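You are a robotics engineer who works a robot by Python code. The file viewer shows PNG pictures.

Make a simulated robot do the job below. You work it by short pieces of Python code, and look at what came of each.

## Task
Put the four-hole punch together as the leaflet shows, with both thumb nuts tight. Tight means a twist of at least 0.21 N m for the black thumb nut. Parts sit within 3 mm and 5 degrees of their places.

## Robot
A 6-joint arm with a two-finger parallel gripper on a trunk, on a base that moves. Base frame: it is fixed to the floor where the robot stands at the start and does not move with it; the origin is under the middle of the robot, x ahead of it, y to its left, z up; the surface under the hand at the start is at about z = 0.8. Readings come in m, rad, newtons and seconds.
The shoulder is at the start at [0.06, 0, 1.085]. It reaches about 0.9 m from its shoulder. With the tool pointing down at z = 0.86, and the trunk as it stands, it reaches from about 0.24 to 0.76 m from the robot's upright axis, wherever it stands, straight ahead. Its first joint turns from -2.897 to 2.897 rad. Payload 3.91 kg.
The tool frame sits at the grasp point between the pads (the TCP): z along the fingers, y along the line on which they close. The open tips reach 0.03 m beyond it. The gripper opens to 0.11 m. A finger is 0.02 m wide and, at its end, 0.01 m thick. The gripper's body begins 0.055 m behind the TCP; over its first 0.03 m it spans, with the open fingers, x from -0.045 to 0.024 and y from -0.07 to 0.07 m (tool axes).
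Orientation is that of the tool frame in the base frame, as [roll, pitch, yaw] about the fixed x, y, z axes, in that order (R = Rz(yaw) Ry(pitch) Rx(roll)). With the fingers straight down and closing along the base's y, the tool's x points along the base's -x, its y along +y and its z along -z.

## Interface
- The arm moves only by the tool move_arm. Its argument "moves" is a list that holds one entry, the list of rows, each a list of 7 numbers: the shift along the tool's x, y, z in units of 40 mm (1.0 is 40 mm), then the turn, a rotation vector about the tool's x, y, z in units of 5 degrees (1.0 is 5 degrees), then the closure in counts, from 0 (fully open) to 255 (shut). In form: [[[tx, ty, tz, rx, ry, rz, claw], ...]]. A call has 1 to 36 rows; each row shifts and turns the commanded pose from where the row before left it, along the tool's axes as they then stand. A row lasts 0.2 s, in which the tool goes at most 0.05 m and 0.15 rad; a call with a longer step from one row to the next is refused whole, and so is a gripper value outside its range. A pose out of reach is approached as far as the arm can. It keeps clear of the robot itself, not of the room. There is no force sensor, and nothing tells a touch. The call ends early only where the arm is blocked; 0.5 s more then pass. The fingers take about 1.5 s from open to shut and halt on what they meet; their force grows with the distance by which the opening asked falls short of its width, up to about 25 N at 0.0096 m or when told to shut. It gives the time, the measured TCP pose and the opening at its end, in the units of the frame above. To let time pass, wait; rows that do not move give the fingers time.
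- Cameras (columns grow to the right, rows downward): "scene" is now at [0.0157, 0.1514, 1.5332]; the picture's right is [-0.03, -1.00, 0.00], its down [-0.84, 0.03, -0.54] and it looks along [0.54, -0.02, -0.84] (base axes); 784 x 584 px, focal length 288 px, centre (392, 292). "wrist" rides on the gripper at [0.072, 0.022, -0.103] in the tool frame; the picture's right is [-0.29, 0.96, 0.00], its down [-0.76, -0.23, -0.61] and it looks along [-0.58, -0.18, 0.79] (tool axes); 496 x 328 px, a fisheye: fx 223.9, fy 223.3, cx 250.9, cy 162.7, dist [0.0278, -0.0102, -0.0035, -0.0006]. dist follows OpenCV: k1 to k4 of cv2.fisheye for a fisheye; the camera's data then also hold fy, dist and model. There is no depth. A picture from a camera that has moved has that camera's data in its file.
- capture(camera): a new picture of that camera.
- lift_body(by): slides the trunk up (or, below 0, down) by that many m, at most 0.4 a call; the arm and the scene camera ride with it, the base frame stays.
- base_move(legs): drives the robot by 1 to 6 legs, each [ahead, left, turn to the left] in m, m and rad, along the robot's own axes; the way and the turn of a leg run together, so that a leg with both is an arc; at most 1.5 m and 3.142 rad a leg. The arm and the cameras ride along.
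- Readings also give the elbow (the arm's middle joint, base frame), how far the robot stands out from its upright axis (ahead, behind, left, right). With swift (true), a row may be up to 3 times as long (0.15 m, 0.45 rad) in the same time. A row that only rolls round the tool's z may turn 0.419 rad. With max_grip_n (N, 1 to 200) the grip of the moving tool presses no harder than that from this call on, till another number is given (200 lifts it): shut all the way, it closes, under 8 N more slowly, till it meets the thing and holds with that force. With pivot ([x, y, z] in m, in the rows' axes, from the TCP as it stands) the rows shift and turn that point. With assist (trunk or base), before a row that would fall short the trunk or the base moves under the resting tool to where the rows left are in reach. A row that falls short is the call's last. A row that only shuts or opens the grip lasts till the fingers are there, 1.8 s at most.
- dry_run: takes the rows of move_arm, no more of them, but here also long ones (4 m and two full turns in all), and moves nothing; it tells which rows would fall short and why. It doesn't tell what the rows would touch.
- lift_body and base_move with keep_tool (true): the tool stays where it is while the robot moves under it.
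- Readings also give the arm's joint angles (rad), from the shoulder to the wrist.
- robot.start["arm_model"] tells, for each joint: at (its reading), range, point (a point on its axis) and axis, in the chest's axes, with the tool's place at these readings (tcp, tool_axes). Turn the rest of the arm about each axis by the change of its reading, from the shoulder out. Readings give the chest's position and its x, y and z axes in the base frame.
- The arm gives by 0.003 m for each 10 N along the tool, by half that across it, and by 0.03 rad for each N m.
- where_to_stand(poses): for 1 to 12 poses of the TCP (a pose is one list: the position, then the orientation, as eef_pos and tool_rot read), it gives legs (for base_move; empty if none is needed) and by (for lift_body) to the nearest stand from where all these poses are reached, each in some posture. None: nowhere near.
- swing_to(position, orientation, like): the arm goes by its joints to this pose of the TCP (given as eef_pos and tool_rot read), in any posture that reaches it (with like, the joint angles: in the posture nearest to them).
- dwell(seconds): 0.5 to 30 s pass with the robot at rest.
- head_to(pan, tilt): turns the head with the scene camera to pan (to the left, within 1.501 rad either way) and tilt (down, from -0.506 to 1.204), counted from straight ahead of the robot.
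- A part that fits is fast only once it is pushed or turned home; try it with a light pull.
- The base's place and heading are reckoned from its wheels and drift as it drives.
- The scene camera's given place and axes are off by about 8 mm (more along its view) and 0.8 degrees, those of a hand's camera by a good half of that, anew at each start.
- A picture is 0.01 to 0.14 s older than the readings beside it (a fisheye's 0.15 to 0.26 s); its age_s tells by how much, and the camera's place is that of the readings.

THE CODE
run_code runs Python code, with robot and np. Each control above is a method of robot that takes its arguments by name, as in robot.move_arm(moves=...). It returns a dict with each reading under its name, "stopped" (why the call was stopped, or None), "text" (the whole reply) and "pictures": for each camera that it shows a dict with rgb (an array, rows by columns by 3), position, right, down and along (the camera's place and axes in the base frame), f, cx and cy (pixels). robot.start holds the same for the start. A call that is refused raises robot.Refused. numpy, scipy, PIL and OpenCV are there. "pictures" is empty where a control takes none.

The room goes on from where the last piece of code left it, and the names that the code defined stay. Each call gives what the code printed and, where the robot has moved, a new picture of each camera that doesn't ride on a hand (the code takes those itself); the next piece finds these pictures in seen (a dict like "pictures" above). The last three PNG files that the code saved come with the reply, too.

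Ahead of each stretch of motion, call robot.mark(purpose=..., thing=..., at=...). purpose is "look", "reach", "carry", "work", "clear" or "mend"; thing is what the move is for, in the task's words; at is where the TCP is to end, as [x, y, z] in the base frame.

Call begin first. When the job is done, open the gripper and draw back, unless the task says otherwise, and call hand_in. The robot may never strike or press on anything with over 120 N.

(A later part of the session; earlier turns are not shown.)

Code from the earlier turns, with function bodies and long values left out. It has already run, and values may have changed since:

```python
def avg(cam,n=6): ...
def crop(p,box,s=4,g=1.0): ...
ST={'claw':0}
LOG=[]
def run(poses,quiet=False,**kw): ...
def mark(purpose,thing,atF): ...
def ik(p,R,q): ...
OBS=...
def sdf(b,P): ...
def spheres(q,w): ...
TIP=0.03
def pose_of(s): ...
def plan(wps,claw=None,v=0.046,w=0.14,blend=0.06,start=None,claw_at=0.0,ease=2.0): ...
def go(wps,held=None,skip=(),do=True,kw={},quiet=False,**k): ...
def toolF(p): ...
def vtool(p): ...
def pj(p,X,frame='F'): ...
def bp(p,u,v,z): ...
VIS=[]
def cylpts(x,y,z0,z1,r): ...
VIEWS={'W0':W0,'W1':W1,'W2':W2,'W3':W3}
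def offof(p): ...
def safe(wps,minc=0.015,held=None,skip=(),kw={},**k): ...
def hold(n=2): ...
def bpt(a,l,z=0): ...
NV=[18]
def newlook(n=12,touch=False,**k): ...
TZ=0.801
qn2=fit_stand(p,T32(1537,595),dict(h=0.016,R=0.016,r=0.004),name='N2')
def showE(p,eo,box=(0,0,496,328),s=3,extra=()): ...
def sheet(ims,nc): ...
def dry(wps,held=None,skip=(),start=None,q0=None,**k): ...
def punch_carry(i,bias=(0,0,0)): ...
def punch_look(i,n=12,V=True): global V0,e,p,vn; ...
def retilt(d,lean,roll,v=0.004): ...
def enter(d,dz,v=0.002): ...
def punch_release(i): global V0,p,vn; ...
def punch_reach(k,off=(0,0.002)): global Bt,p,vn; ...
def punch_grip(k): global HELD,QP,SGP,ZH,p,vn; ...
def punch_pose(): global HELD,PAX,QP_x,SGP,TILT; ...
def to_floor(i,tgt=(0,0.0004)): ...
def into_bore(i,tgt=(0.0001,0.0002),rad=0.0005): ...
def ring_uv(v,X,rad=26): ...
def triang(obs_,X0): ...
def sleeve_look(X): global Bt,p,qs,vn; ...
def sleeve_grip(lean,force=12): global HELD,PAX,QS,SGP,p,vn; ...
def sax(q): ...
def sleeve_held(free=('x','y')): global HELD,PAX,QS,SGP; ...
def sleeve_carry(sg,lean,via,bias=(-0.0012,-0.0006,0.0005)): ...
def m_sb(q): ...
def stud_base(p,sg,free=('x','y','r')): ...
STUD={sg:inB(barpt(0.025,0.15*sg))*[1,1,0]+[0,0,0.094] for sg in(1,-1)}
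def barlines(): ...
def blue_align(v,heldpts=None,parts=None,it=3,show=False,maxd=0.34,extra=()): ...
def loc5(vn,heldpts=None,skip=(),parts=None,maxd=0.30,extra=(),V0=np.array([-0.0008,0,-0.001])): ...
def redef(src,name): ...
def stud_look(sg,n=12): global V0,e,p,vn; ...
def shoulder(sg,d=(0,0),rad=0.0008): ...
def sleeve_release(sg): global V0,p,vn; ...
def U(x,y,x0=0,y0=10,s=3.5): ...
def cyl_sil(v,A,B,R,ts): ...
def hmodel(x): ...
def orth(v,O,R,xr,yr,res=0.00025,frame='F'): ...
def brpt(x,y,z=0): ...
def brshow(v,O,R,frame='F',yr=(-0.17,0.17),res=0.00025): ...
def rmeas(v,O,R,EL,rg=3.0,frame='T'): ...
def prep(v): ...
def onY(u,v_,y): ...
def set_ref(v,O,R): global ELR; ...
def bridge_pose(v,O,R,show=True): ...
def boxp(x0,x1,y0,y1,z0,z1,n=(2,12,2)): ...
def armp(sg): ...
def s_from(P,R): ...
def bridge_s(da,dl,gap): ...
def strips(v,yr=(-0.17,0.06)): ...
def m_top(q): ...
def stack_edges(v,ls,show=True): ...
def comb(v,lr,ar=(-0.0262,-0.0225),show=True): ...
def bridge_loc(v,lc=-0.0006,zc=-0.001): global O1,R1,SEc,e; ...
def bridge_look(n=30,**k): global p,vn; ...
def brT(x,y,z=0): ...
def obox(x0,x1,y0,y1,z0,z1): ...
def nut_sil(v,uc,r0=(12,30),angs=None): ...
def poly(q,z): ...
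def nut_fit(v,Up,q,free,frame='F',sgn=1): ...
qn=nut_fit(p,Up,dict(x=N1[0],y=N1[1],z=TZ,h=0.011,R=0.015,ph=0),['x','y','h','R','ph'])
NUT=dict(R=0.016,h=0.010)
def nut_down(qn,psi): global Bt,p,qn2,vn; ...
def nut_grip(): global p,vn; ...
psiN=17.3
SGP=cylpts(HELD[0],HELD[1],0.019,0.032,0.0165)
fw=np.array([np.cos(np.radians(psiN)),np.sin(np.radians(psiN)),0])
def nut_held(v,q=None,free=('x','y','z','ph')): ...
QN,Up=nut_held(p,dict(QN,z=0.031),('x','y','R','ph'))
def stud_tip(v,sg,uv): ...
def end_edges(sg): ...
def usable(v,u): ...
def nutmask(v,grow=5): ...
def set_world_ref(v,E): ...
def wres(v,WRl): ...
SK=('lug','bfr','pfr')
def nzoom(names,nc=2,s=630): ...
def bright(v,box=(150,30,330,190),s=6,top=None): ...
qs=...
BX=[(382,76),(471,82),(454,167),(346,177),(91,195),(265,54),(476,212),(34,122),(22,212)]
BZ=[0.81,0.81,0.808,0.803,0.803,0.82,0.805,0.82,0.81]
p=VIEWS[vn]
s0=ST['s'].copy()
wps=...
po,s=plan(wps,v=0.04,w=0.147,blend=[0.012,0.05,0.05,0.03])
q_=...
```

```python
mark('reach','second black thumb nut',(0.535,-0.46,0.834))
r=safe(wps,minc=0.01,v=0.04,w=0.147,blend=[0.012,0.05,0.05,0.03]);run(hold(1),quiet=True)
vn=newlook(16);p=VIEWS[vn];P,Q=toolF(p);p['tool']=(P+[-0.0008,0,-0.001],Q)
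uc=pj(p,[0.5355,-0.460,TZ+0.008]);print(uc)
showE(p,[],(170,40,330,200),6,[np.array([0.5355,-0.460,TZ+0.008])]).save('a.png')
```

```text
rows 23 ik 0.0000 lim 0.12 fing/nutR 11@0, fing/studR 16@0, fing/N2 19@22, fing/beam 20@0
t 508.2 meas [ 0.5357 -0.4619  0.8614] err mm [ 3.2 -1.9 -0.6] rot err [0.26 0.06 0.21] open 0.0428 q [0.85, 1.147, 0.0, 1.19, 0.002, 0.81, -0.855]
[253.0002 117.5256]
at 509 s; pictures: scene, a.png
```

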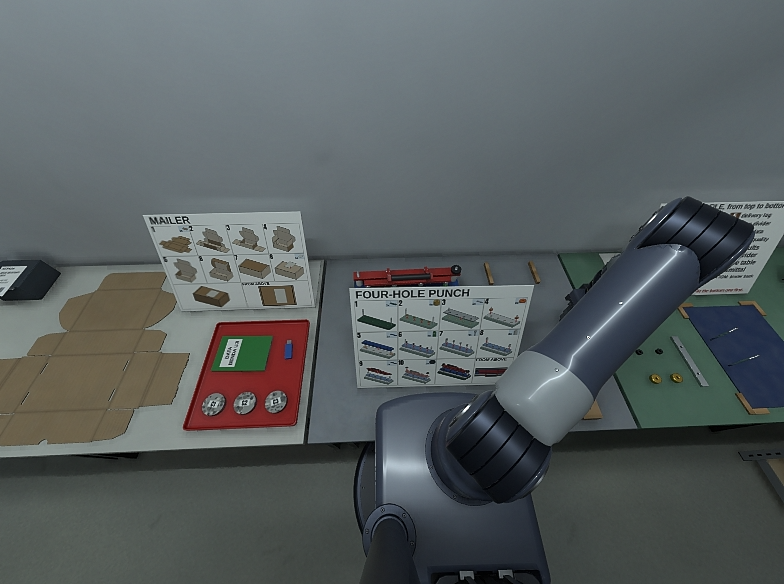

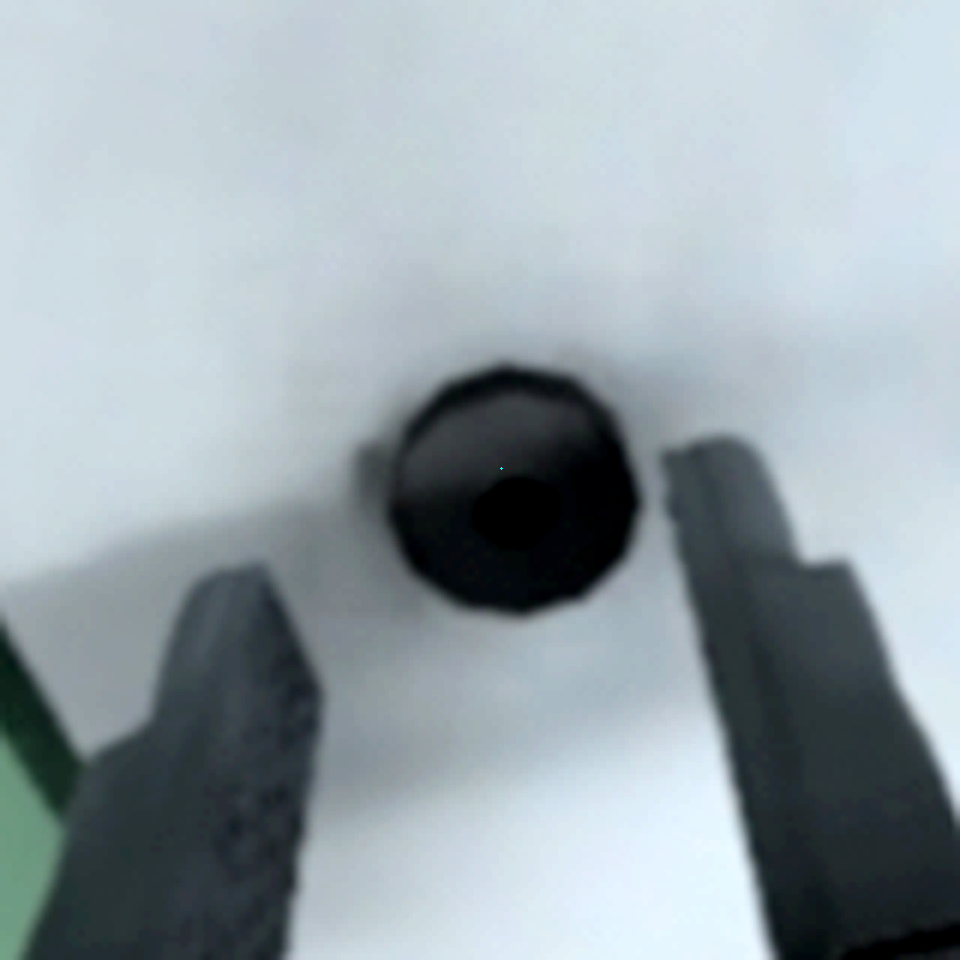

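```python
Up=nut_sil(p,np.array([255.3,121.3]),(14,27))
qn=nut_fit(p,Up,dict(x=0.537,y=-0.459,z=TZ+0.0025,ph=0,**NUT),['x','y','ph'])
qnb=nut_fit(p,Up,qn,['x','y','z','ph'])
print(offof(p)*1000)
showE(p,[dict(u=u) for u in Up],(215,85,295,160),10,[poly(qn,qn['z']),poly(qn,qn['z']+0.01)]).save('a.png')
sc=avg('scene',8);crop(sc,(340,245,480,295),9).save('b.png')
```

```text
{'x': 539.56, 'y': -459.63, 'ph': 15.55} rms 1.40 n 72
{'x': 540.61, 'y': -459.79, 'z': 801.44, 'ph': 16.57} rms 1.48 n 72
[ 2.6205 -2.3841 -0.1565]
at 509 s; pictures: a.png, b.png
```

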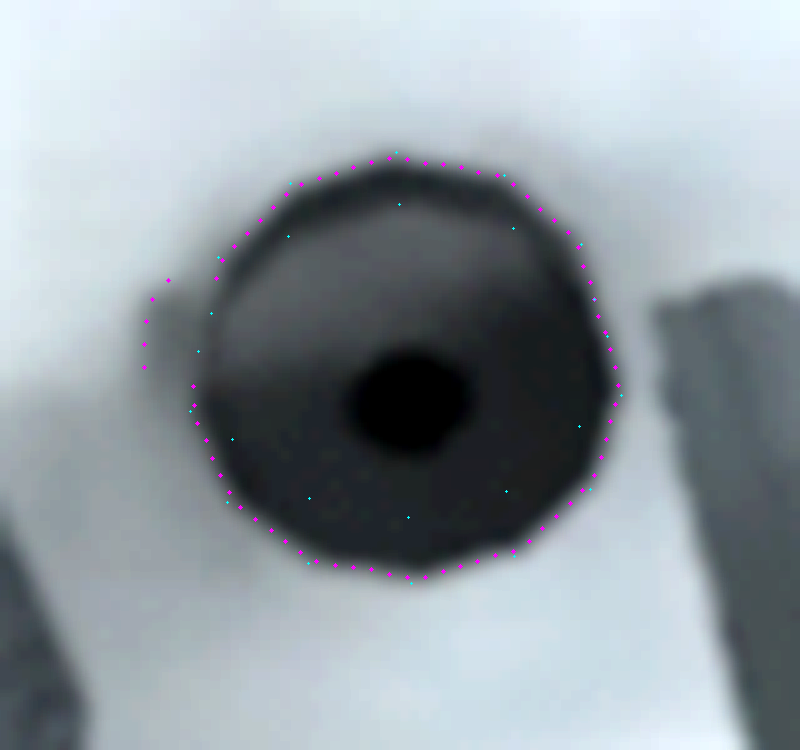

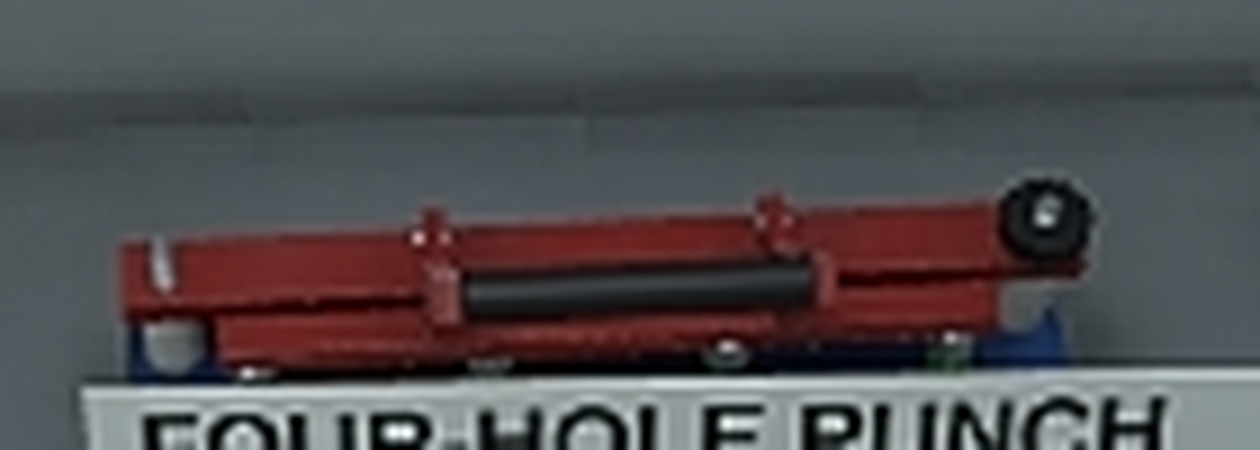

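```python
r=safe([(0.5374,-0.4582,0.818,0.5,0,0),(0.5376,-0.4582,0.8042,0.5,0,0)],minc=0.001,v=0.012,blend=0.008,skip=('N2',));run(hold(1),quiet=True)
vn=newlook(16);p=VIEWS[vn];P,Q=toolF(p);p['tool']=(P+[-0.0008,0,-0.001],Q);print(offof(p)*1000)
uc=pj(p,[qn['x'],qn['y'],TZ+0.0075]);Up=nut_sil(p,uc,(16,34));qn2=nut_fit(p,Up,dict(qn,**NUT),['x','y','z','ph'])
P,Q=vtool(p);Bt=Q.T@(np.array([qn2['x'],qn2['y'],qn2['z']])-P);print('disc foot in tool',(Bt*1000).round(2))
qt=nut_top(p,pj(p,[qn2['x'],qn2['y'],qn2['z']+0.01]),z=0.021,R=0.0159)
showE(p,[dict(u=u) for u in Up],(195,85,305,185),9,[poly(qn2,qn2['z']),poly(qn2,qn2['z']+0.01)]).save('a.png')
```

```text
rows 4 ik 0.0000 lim 0.85 fing/rack 96@0, cam/rack 102@3, body/rack 107@3, fore/leaflet 111@3
t 509.7 meas [ 0.539  -0.4574  0.835 ] err mm [1.4 0.8 0.8] rot err [0.43 0.18 0.22] open 0.0428 q [0.84, 1.206, 0.0, 1.168, 0.003, 0.775, -0.855]
[-1.0547 -0.226  -0.2327]
{'x': 538.11, 'y': -459.3, 'z': 801.52, 'ph': 16.55} rms 1.62 n 60
disc foot in tool [-1.56 -0.92 32.43]
{'x': -0.6, 'y': -0.48, 'ph': 13.4} rms 0.56 n 86
at 510 s; pictures: scene, a.png
```

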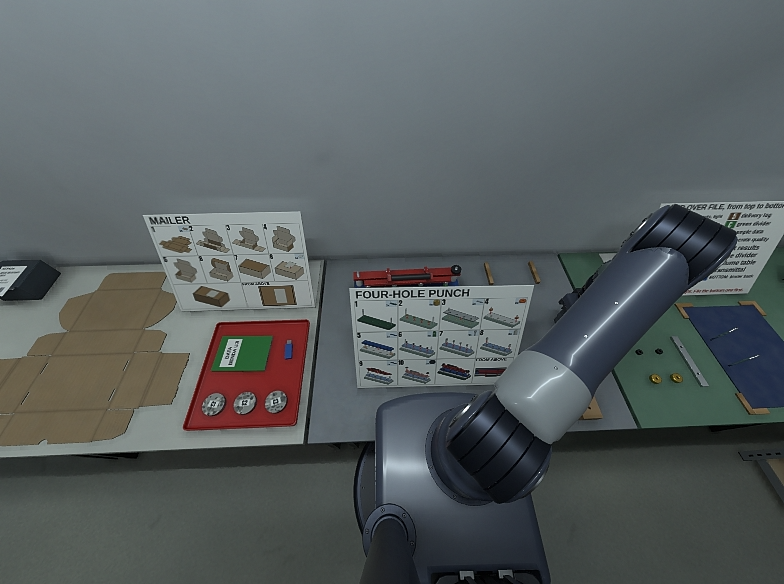

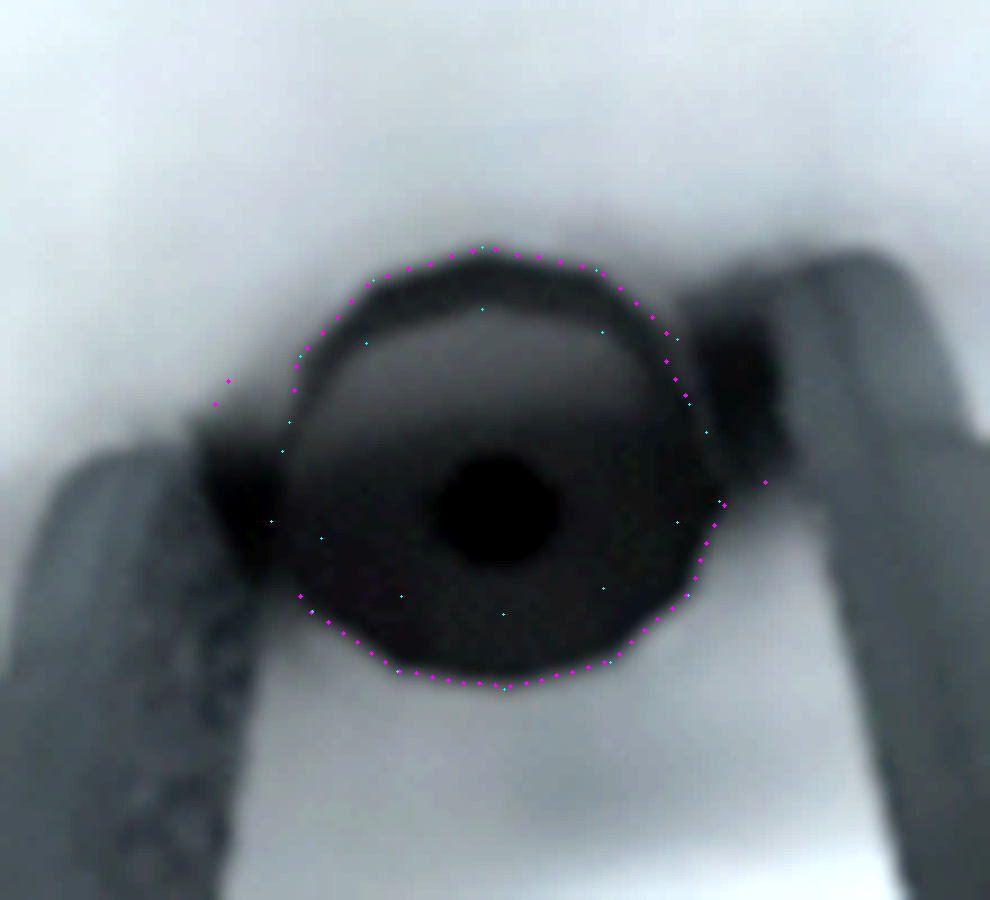

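```python
r=run([(ST['p'],ST['R'],255.0)],max_grip_n=200,quiet=True);print('open',r['opening']);assert 0.028<r['opening']<0.034
OBS.pop('N2');T1=bpt(*STUD[1]);sL=(*(T1+0.022*fw+[0.0015,-0.0005,0.0102]),17.3,0,0);print(T1,sL)
s0=ST['s'].copy()
wps=[(s0[0],s0[1],0.87,0.5,0,0),(0.60,-0.40,0.94,5,0,0),(0.685,-0.28,0.955,12,0,0),(0.695,-0.10,0.955,17.3,0,0),(0.688,0.14,0.95,17.3,0,0),sL]
mark('carry','second black thumb nut to the left stud',T1+[0,0,0.018])
r=safe(wps,minc=0.005,held=SGP,v=0.042,w=0.14,blend=[0.04,0.06,0.06,0.06,0.04]);run(hold(1),quiet=True)
vn=newlook(16);p=VIEWS[vn];NL=vn;P,Q=toolF(p);p['tool']=(P+[-0.0008,0,-0.001],Q);print(offof(p)*1000,p['w'])
showE(p,[],(0,0,496,328),2.5,[cylpts(T1[0],T1[1],T1[2]-0.02,T1[2],0.0033)]).save('a.png')
showE(p,[],(170,50,330,200),7,[T1]).save('b.png')
```

```text
open 0.0295
[0.6602 0.1809 0.9138] (np.float64(0.6827042247546877), np.float64(0.1869894970519698), np.float64(0.9239937469339502), 17.3, 0, 0)
rows 21 ik 0.0000 lim 0.89 held/studL 7@20, fing/studL 16@20, held/beam 30@20, held/arm-1_1 31@17
t 516.0 meas [0.6816 0.1867 0.9557] err mm [-1.1 -0.2  1.7] rot err [0.22 0.19 0.04] open 0.0295 q [-0.445, 1.0, 0.0, 1.136, 0.009, 1.005, 0.136]
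[-2.5387 -1.0048  0.1259] 0.0295
at 516 s; pictures: scene, a.png, b.png
```

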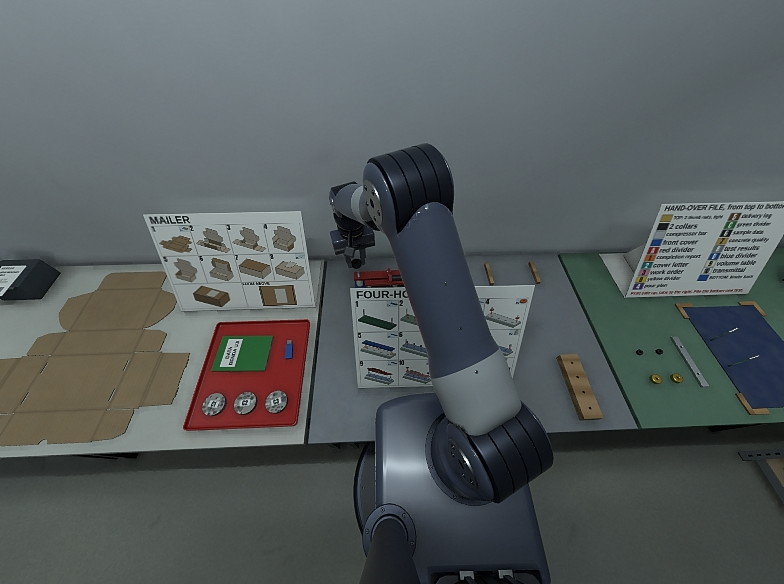

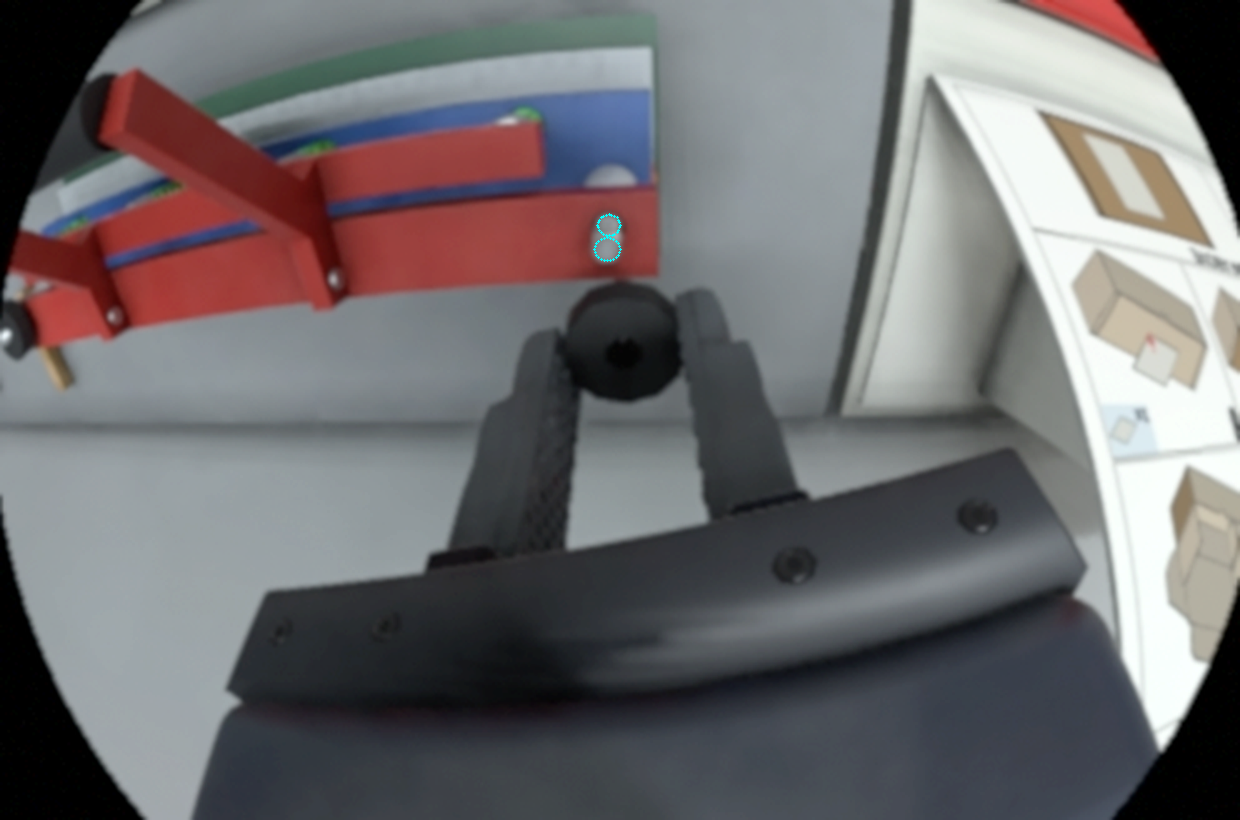

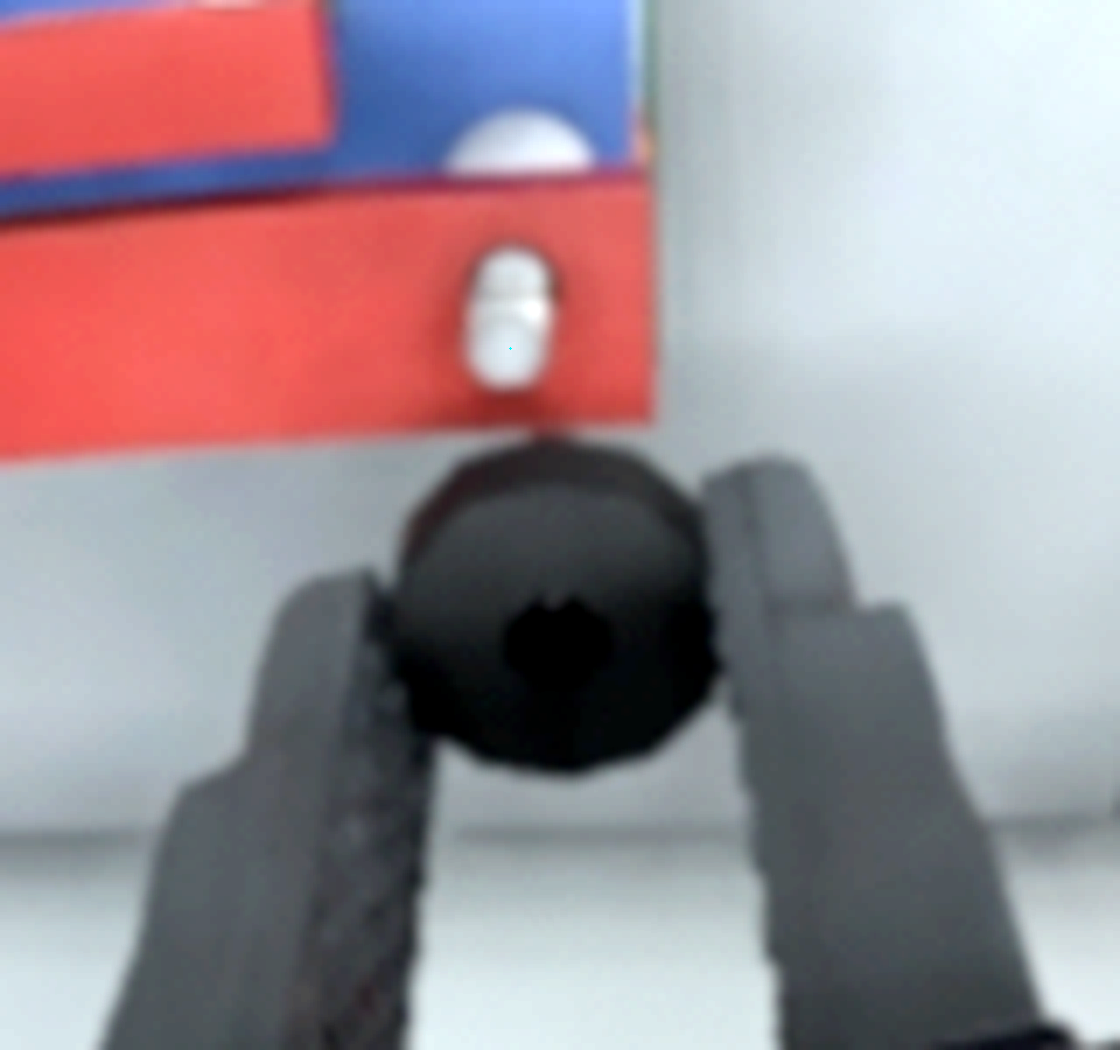

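```python
VIS.clear();nutmask(p)
st=stud_tip(p,1,(170+505/7,50+355/7))
d_=np.array([T1[0]-st['x'],T1[1]-st['y'],0]);P,Q=vtool(p);p['tool']=(P+d_,Q);print('shift',d_*1000,'tip-cmd',offof(p)*1000)
qa=nut_top(VIEWS['W220'],(249,138),z=0.021,R=0.0158);qb=nut_top(p,(249.5,139),z=0.021,R=0.0158)
qh,Up=nut_held(p,dict(QN),('x','y','ph'));qh0,_=nut_held(VIEWS['W220'],dict(QN),('x','y','ph'))
WL,dots=set_world_ref(p,end_edges(1));print(len(WL))
showE(p,dots,(60,0,330,160),4.5,[T1]).save('a.png');sheet([qa['im'],qb['im']],2).save('b.png')
bright(p,(0,95,60,165),14).save('c.png')
```

```text
stud x=0.6611 y=0.1803 R=0.00291 R2=0.00395 rms 2.05
shift [-0.9008  0.6261  0.    ] tip-cmd [-3.4395 -0.3788  0.1259]
{'x': 0.59, 'y': -0.65, 'ph': 15.25} rms 0.26 n 46
{'x': -0.37, 'y': -0.66, 'ph': 13.2} rms 0.18 n 46
{'x': -0.36, 'y': -0.7, 'ph': 12.86} rms 1.73 n 49
{'x': 0.6, 'y': -0.68, 'ph': 14.4} rms 0.13 n 50
55
at 516 s; pictures: a.png, b.png, c.png
```

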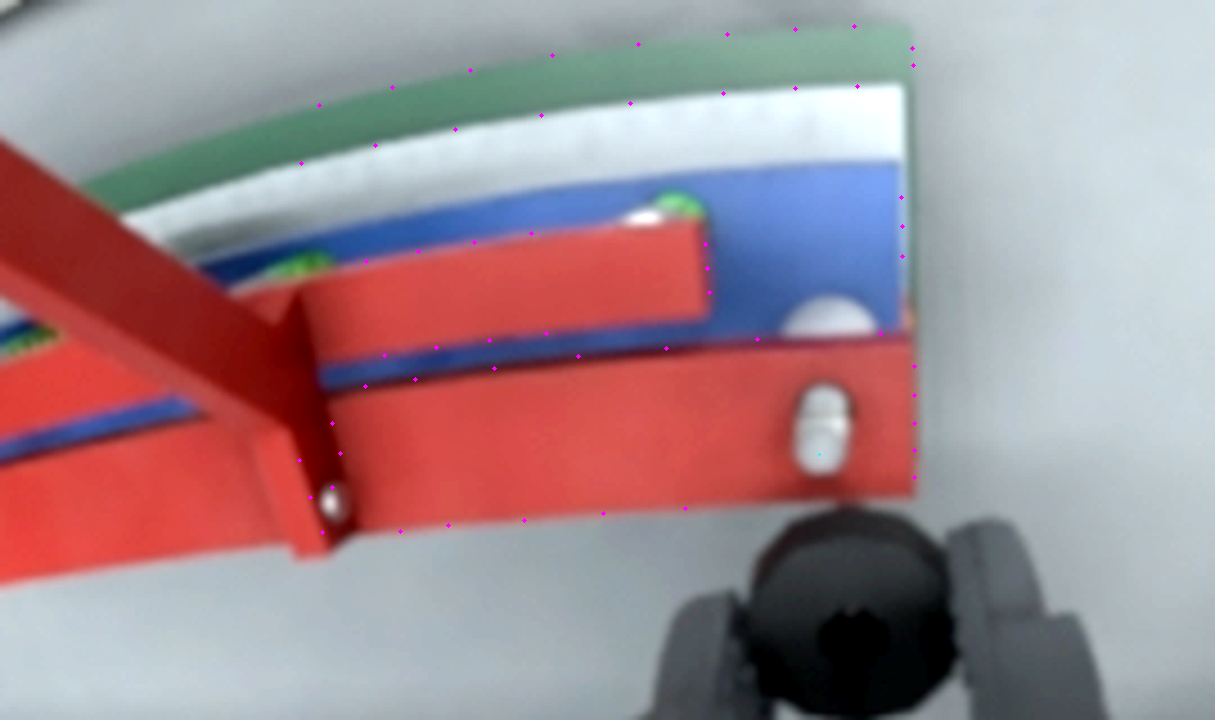

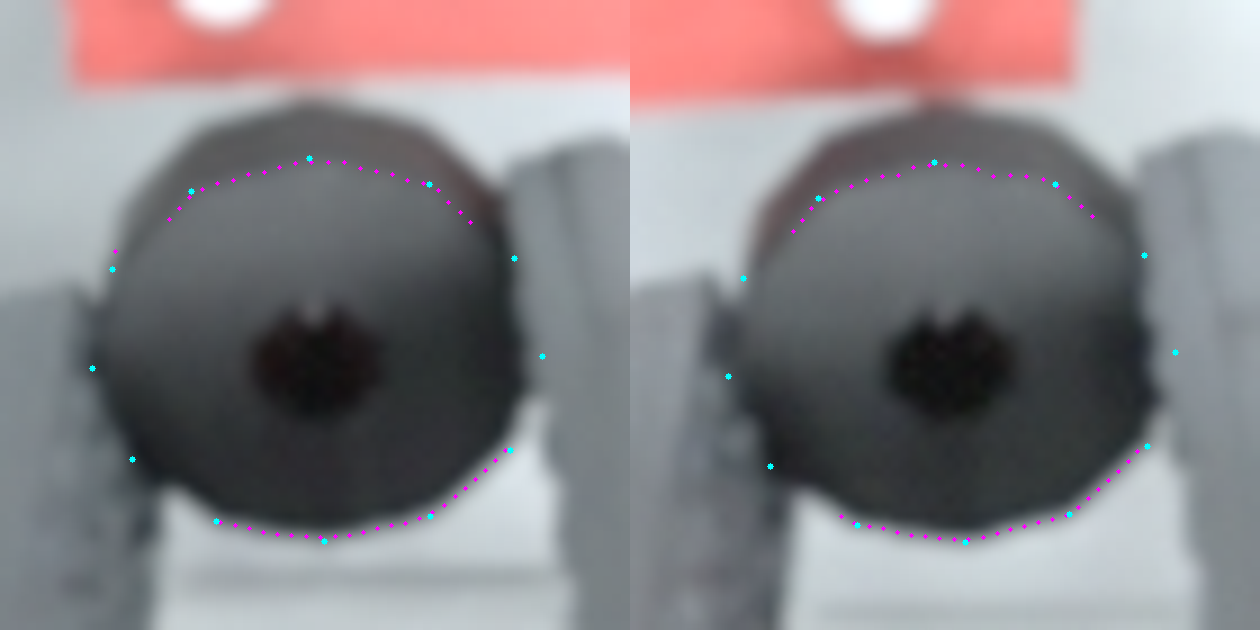

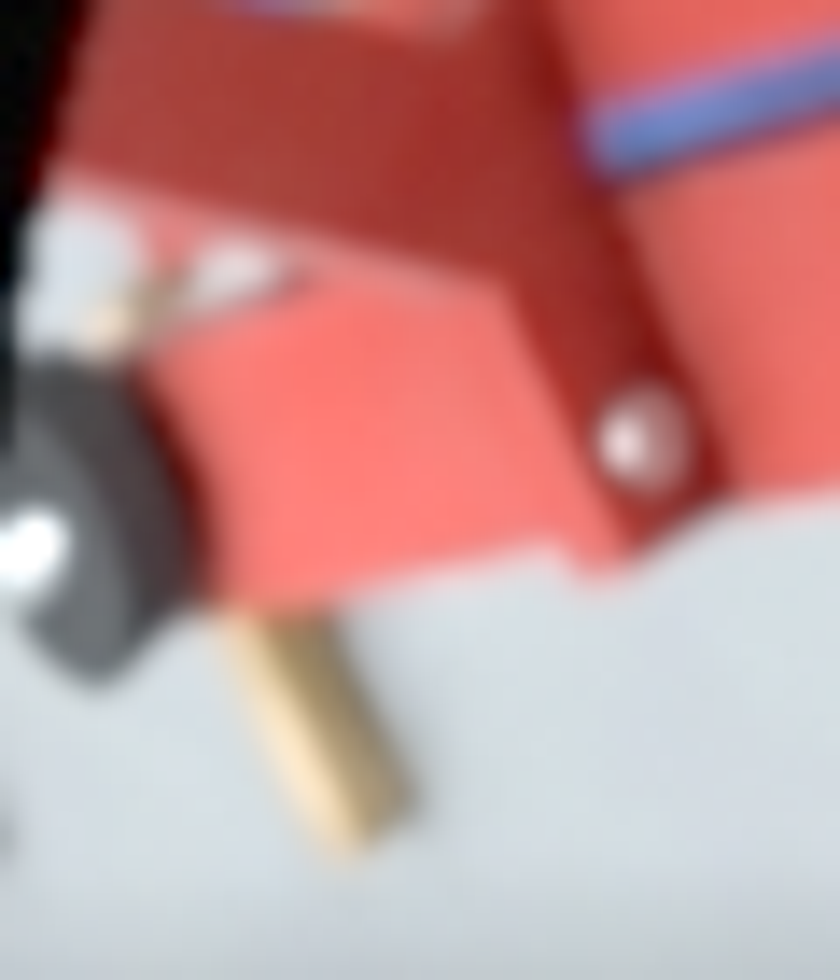

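```python
HN=np.array([-0.00076,-0.0008,0.0315]);P,Q=vtool(p);f0=P+Q@HN-T1;print(f0*1000);OFFN=P-p['cmd'][0]+[0,0,-0.001]
d_=np.array([0.0007,0.0001,0.0038])-f0
s=ST['s'].copy();s[:3]+=d_;s1=ST['s'].copy();s1[:3]+=[d_[0]*0.86,d_[1]*0.86,-0.002]
r=go([s1,s],v=0.008,blend=0.004,quiet=True);run(hold(1))
f=nlook(T1,WL,show=False);wres(p,WL)
d=wtrack(p,WL,(p['cmd'][0]+OFFN,toolF(p)[1]),skip=SK);showE(p,d,(60,0,330,190),4.5,[T1]).save('a.png')
```

```text
[20.0256  5.1373  8.8198]
t 517.9 meas [0.6619 0.1789 0.9498] err mm [-1.5 -3.1  0.8] rot err [0.18 0.3  0.15] open 0.0295 q [-0.45, 0.965, 0.0, 1.227, 0.009, 0.948, 0.141]
n 36 rms 0.18 x [-0.16 -0.44  0.79 -0.16 -0.   -0.05] sd [0.17 0.14 0.16 0.09 0.07 0.06] tip-cmd [-3.61 -0.86 -0.08]
nut foot - stud tip [ 0.53 -0.38  3.59] open 0.0295
  bfr [1.45, 1.85, -1.36, -1.02, -1.02, -0.53, -1.01]
  bk [0.08, 0.32, -0.12, 0.14]
  be [-0.23]
  pe [-0.26, 0.24, -0.02]
  pfr [0.91, 0.91, 1.02, 1.0]
  pbk [-0.13, -0.09, -0.04, -0.11]
  ble [0.16, 0.2, 0.27]
  plf [0.37, 0.2, 0.0, 0.12, 0.37, 0.18, 0.1, 0.04]
  baf [-0.27, -0.27, -0.02, -0.03, -0.21, -0.12, -0.22, -0.0]
  bae [-0.09, -0.08]
  lug [0.13, 0.06, 2.32]
  lugt [0.07, -0.2, -0.01]
n 36 rms 0.18 x [-0.16 -0.44  0.79 -0.16 -0.   -0.05] sd [0.17 0.14 0.16 0.09 0.07 0.06] tip-cmd [-3.61 -0.86 -0.08]
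at 518 s; pictures: scene, a.png
```

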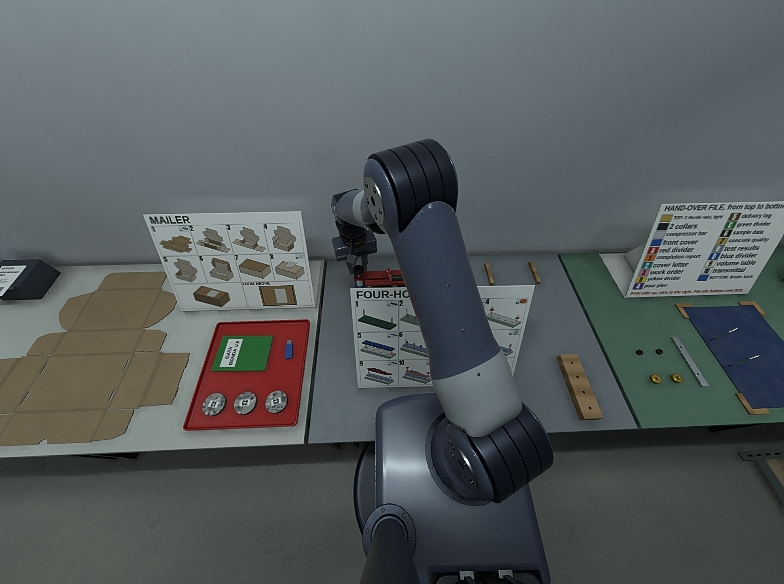

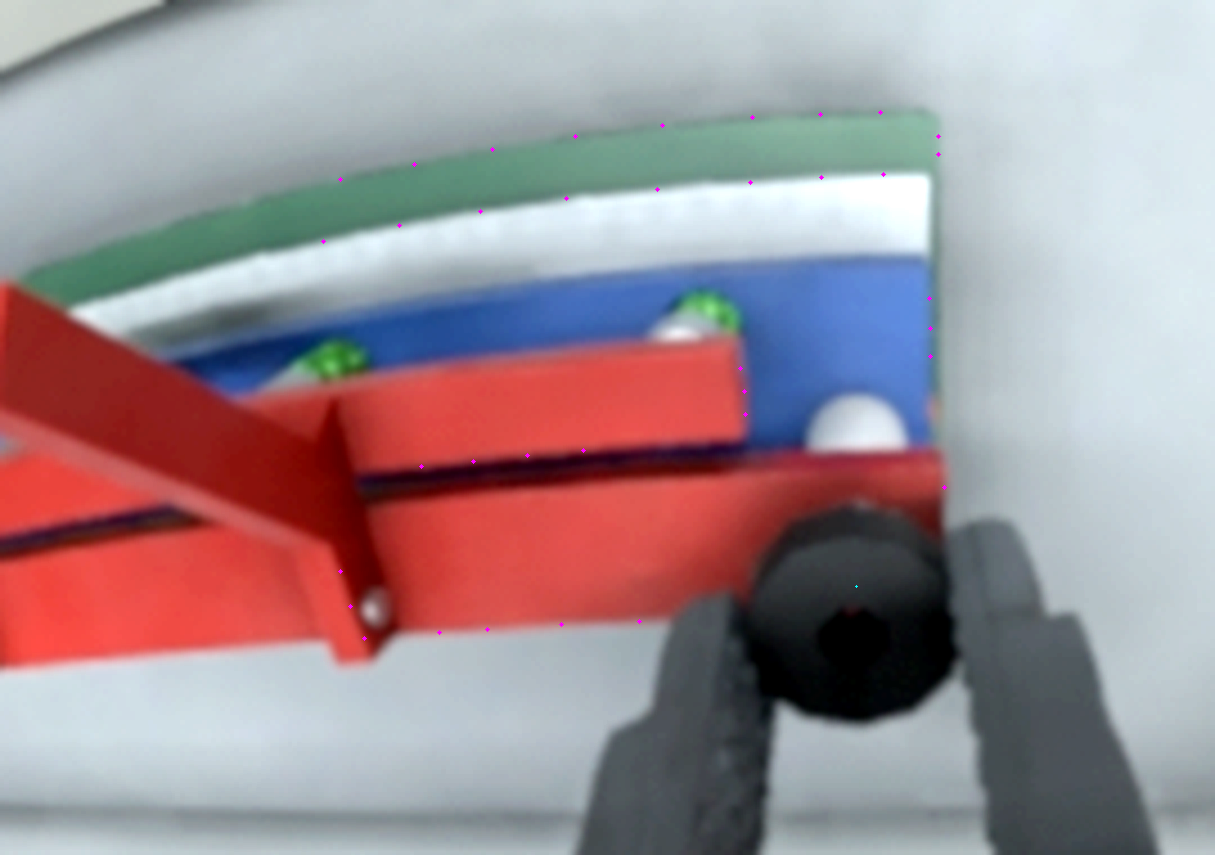

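```python
OFFN=vtool(p)[0]-p['cmd'][0]
s=ST['s'].copy();s[:3]+=[-0.0002,0.0002,-0.008]
r=go([s],v=0.0025,ease=0,quiet=True);run(hold(1))
f=nlook(T1,WL,show=False);nzoom(['W%d'%(NV[0]-1),vn]).save('a.png')
```

```text
t 519.2 meas [0.6618 0.1809 0.9432] err mm [-1.3 -1.3  2.2] rot err [0.45 0.02 0.1 ] open 0.0295 q [-0.45, 0.979, 0.0, 1.23, 0.01, 0.93, 0.14]
n 35 rms 0.17 x [ 0.27  0.37 -0.49 -0.36 -0.   -0.09] sd [0.15 0.12 0.15 0.09 0.07 0.06] tip-cmd [-3.31 -0.56 -0.57]
nut foot - stud tip [ 0.63  0.11 -4.9 ] open 0.0295
at 519 s; pictures: scene, a.png
```

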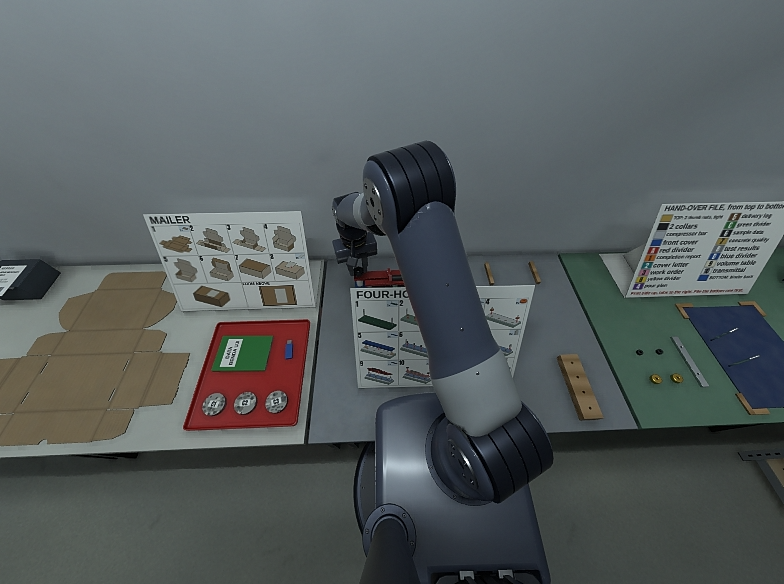

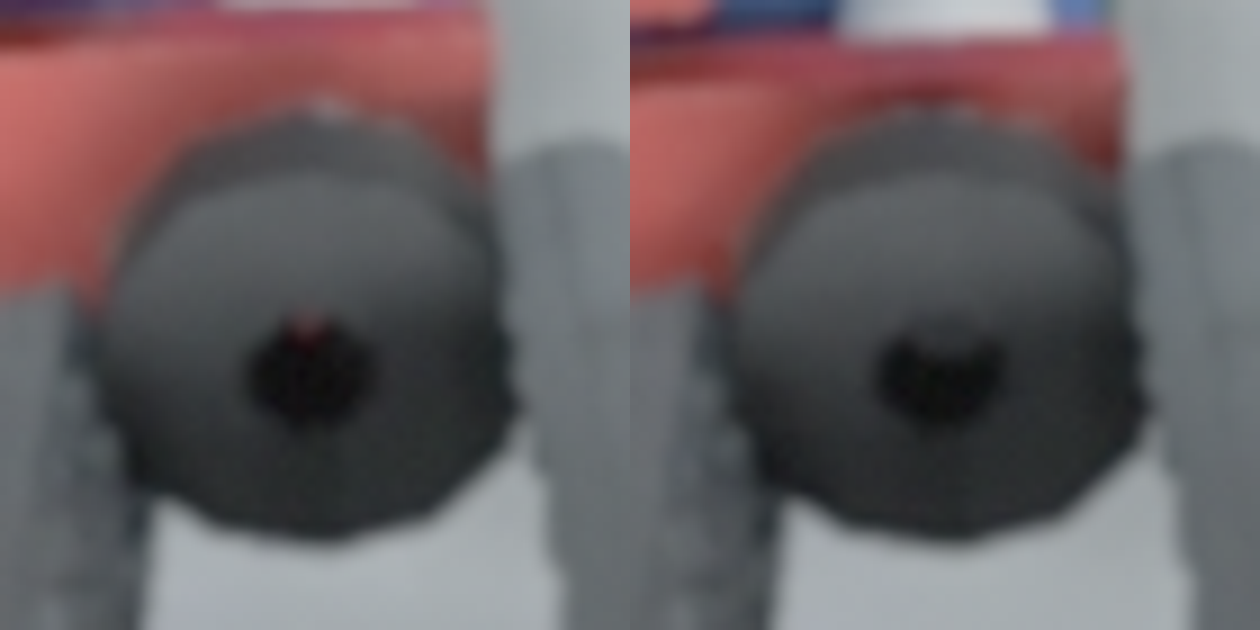

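```python
OFFN=vtool(p)[0]-p['cmd'][0]+[0.0008,0,0.0015]
s=ST['s'].copy();s[:3]+=[-0.0006,0.0,-0.0115]
r=go([s],v=0.0025,ease=0,quiet=True);run(hold(1))
f=nlook(T1,WL,show=False);qb=nut_top(p,(249.5,139.5),z=0.021,R=0.0158);print(protr(p,qb),protr(VIEWS['W225'],qs[1]));nzoom(['W225',vn]).save('a.png')
```

```text
t 520.7 meas [0.6619 0.1806 0.9324] err mm [-0.7 -1.5  2.9] rot err [0.31 0.1  0.15] open 0.0291 q [-0.452, 0.997, 0.0, 1.23, 0.007, 0.911, 0.143]
n 34 rms 0.25 x [-0.21  0.15  0.63 -0.18  0.1   0.  ] sd [0.15 0.11 0.19 0.11 0.07 0.06] tip-cmd [-2.74 -0.41  1.56]
nut foot - stud tip [  0.6    0.26 -14.27] open 0.0291
{'x': -1.08, 'y': -0.65, 'ph': 10.91} rms 0.31 n 47
2.0026830437657086 2.04842067543771
at 521 s; pictures: scene, a.png
```

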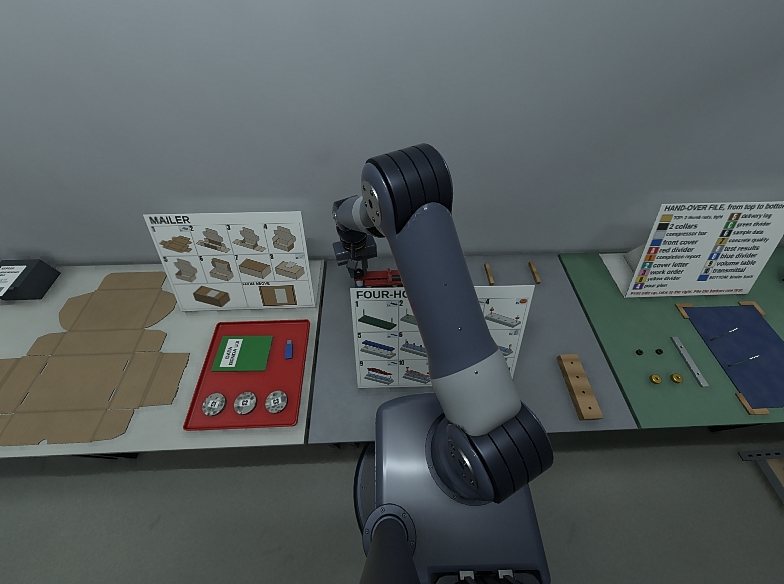

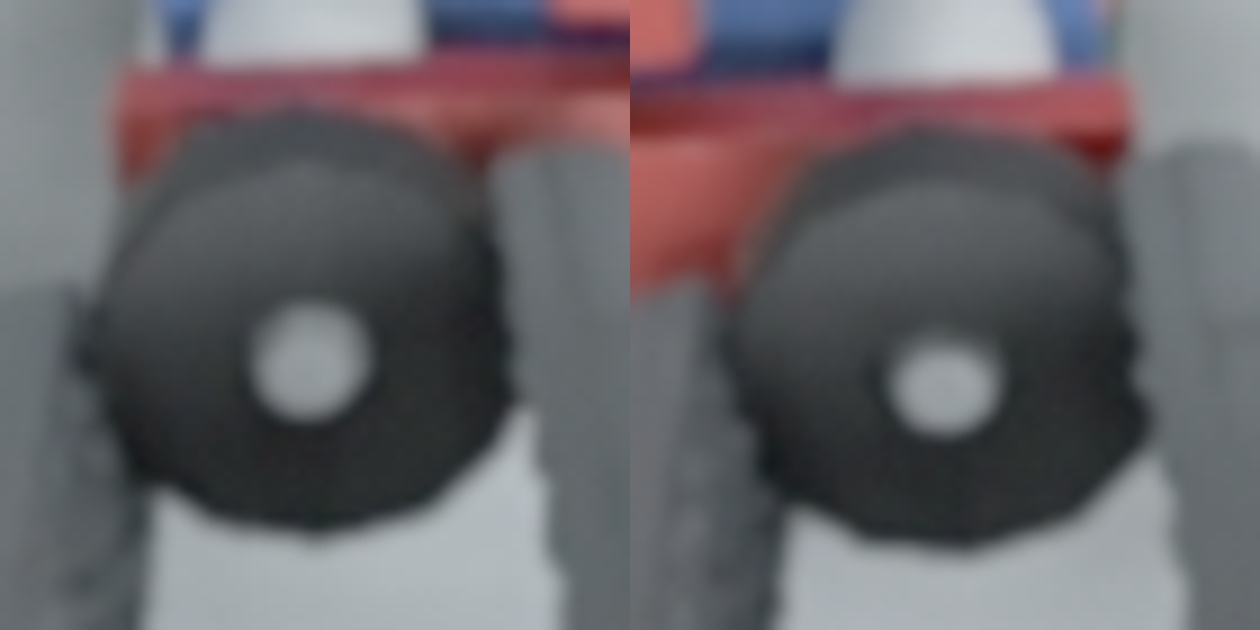

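```python
s0=ST['s'].copy();worst={}
for psi in np.arange(-140,196,15):
    s=s0.copy();s[2]-=0.003;s[3]=psi;q_=np.array(ST['r']['joint angles']);q_[6]+=np.radians(17.3-psi);q_,e=ik(*pose_of(s),q_);sp,_,_=spheres(q_,0.043)
    for kk,(X,rad) in sp.items():
        for o,b in OBS.items():
            worst[(kk,o)]=min(worst.get((kk,o),9),sdf(b,X).min()-rad)
print([(k,round(v*1000)) for k,v in sorted(worst.items(),key=lambda x:x[1])[:9]])
assert min(v for k,v in worst.items() if k[1] not in('beam','studL','slv1','stack','spr0','spr3'))>0.015
mark('work','black thumb nut on the left stud',ST['p'])
r=rawrun(rollrows(157,18))
vn=newlook(12);p=VIEWS[vn];m1=nut_meas(p);print(m1['pr'],((toolF(p)[0]-p['cmd'][0])*1000).round(2))
sheet([m1['im']],1).save('a.png');bright(p,(0,0,496,328),2.2).save('b.png')
```

```text
[(('fing', 'beam'), 4), (('fing', 'spr0'), 14), (('fing', 'studL'), 14), (('fing', 'slv1'), 15), (('body', 'arm-1_3'), 28), (('body', 'handle'), 31), (('cam', 'wall'), 38), (('body', 'arm-1_2'), 40), (('fing', 'stack'), 45)]
t 523.1 psi -139.7 err mm [-2.7 -2.8  2.4] rot err [-0.03 -0.02  0.55] open 0.0291 q [-0.456, 0.997, 0.0, 1.236, -0.002, 0.909, 2.883]
{'x': 0.38, 'y': -0.29, 'ph': 7.55} rms 0.43 n 45
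2.391036500531288 [-2.63 -1.85  2.12]
at 523 s; pictures: scene, a.png, b.png
```

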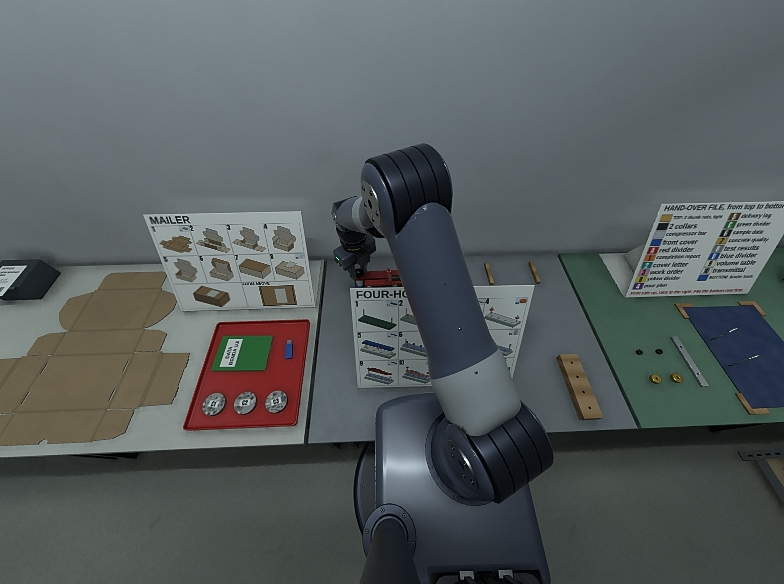

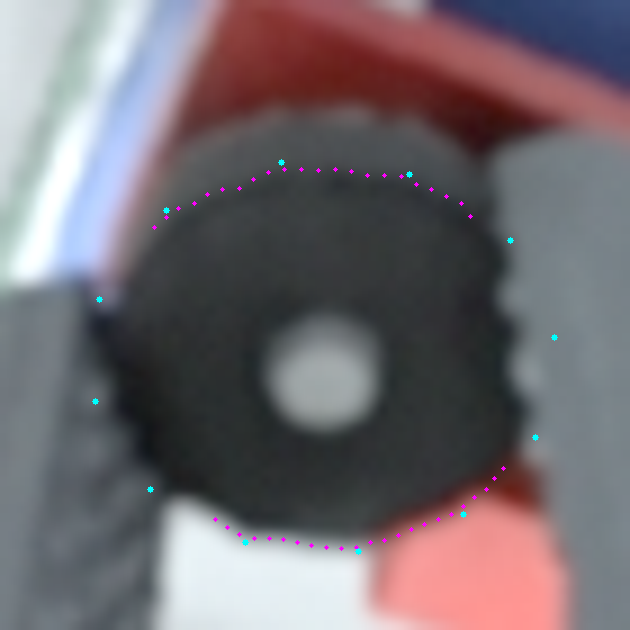

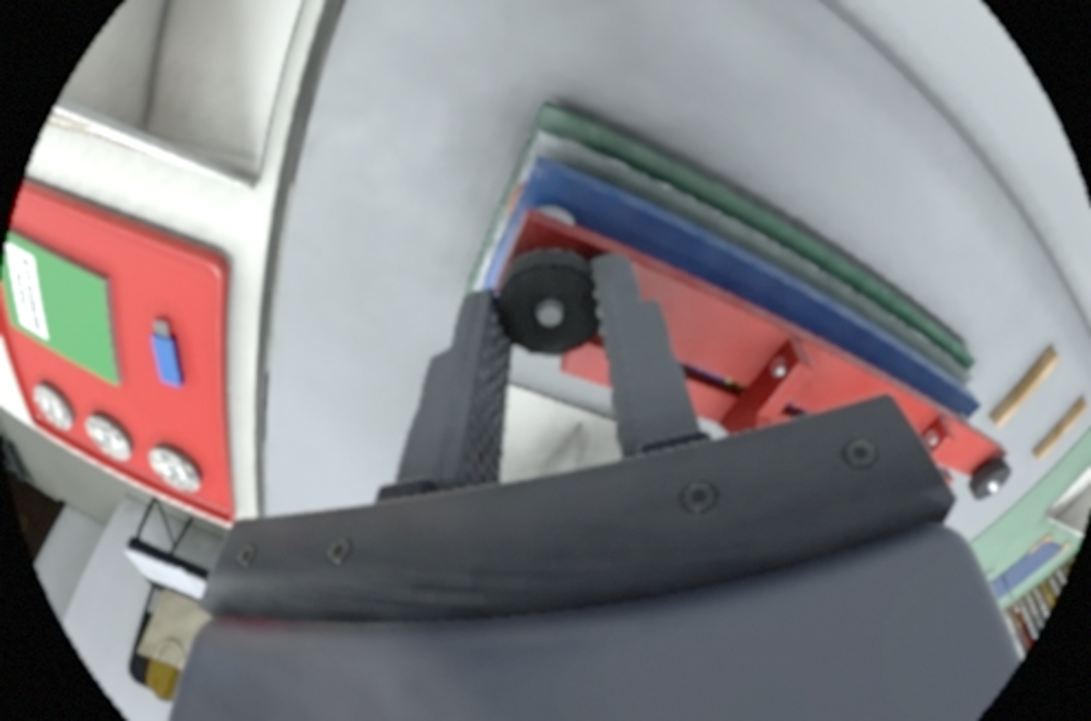

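```python
m2=cycle(dz=0.0008,d=(-0.0009,-0.0009));sheet([m1['im'],m2['im']],2).save('a.png')
```

```text
t 531.3 psi -139.7 err mm [0.  0.6 0.1] rot err [ 0.14 -0.11  0.21] open 0.0309 q [-0.454, 1.0, 0.0, 1.239, 0.003, 0.897, 2.883]
{'x': -2.62, 'y': -0.75, 'ph': 11.35} rms 0.39 n 46
W242 protrusion 3.53 cam-cmd [-0.99 -0.71 -0.68] yaw lag 0.28 tips z 0.8987
at 531 s; pictures: scene, a.png
```

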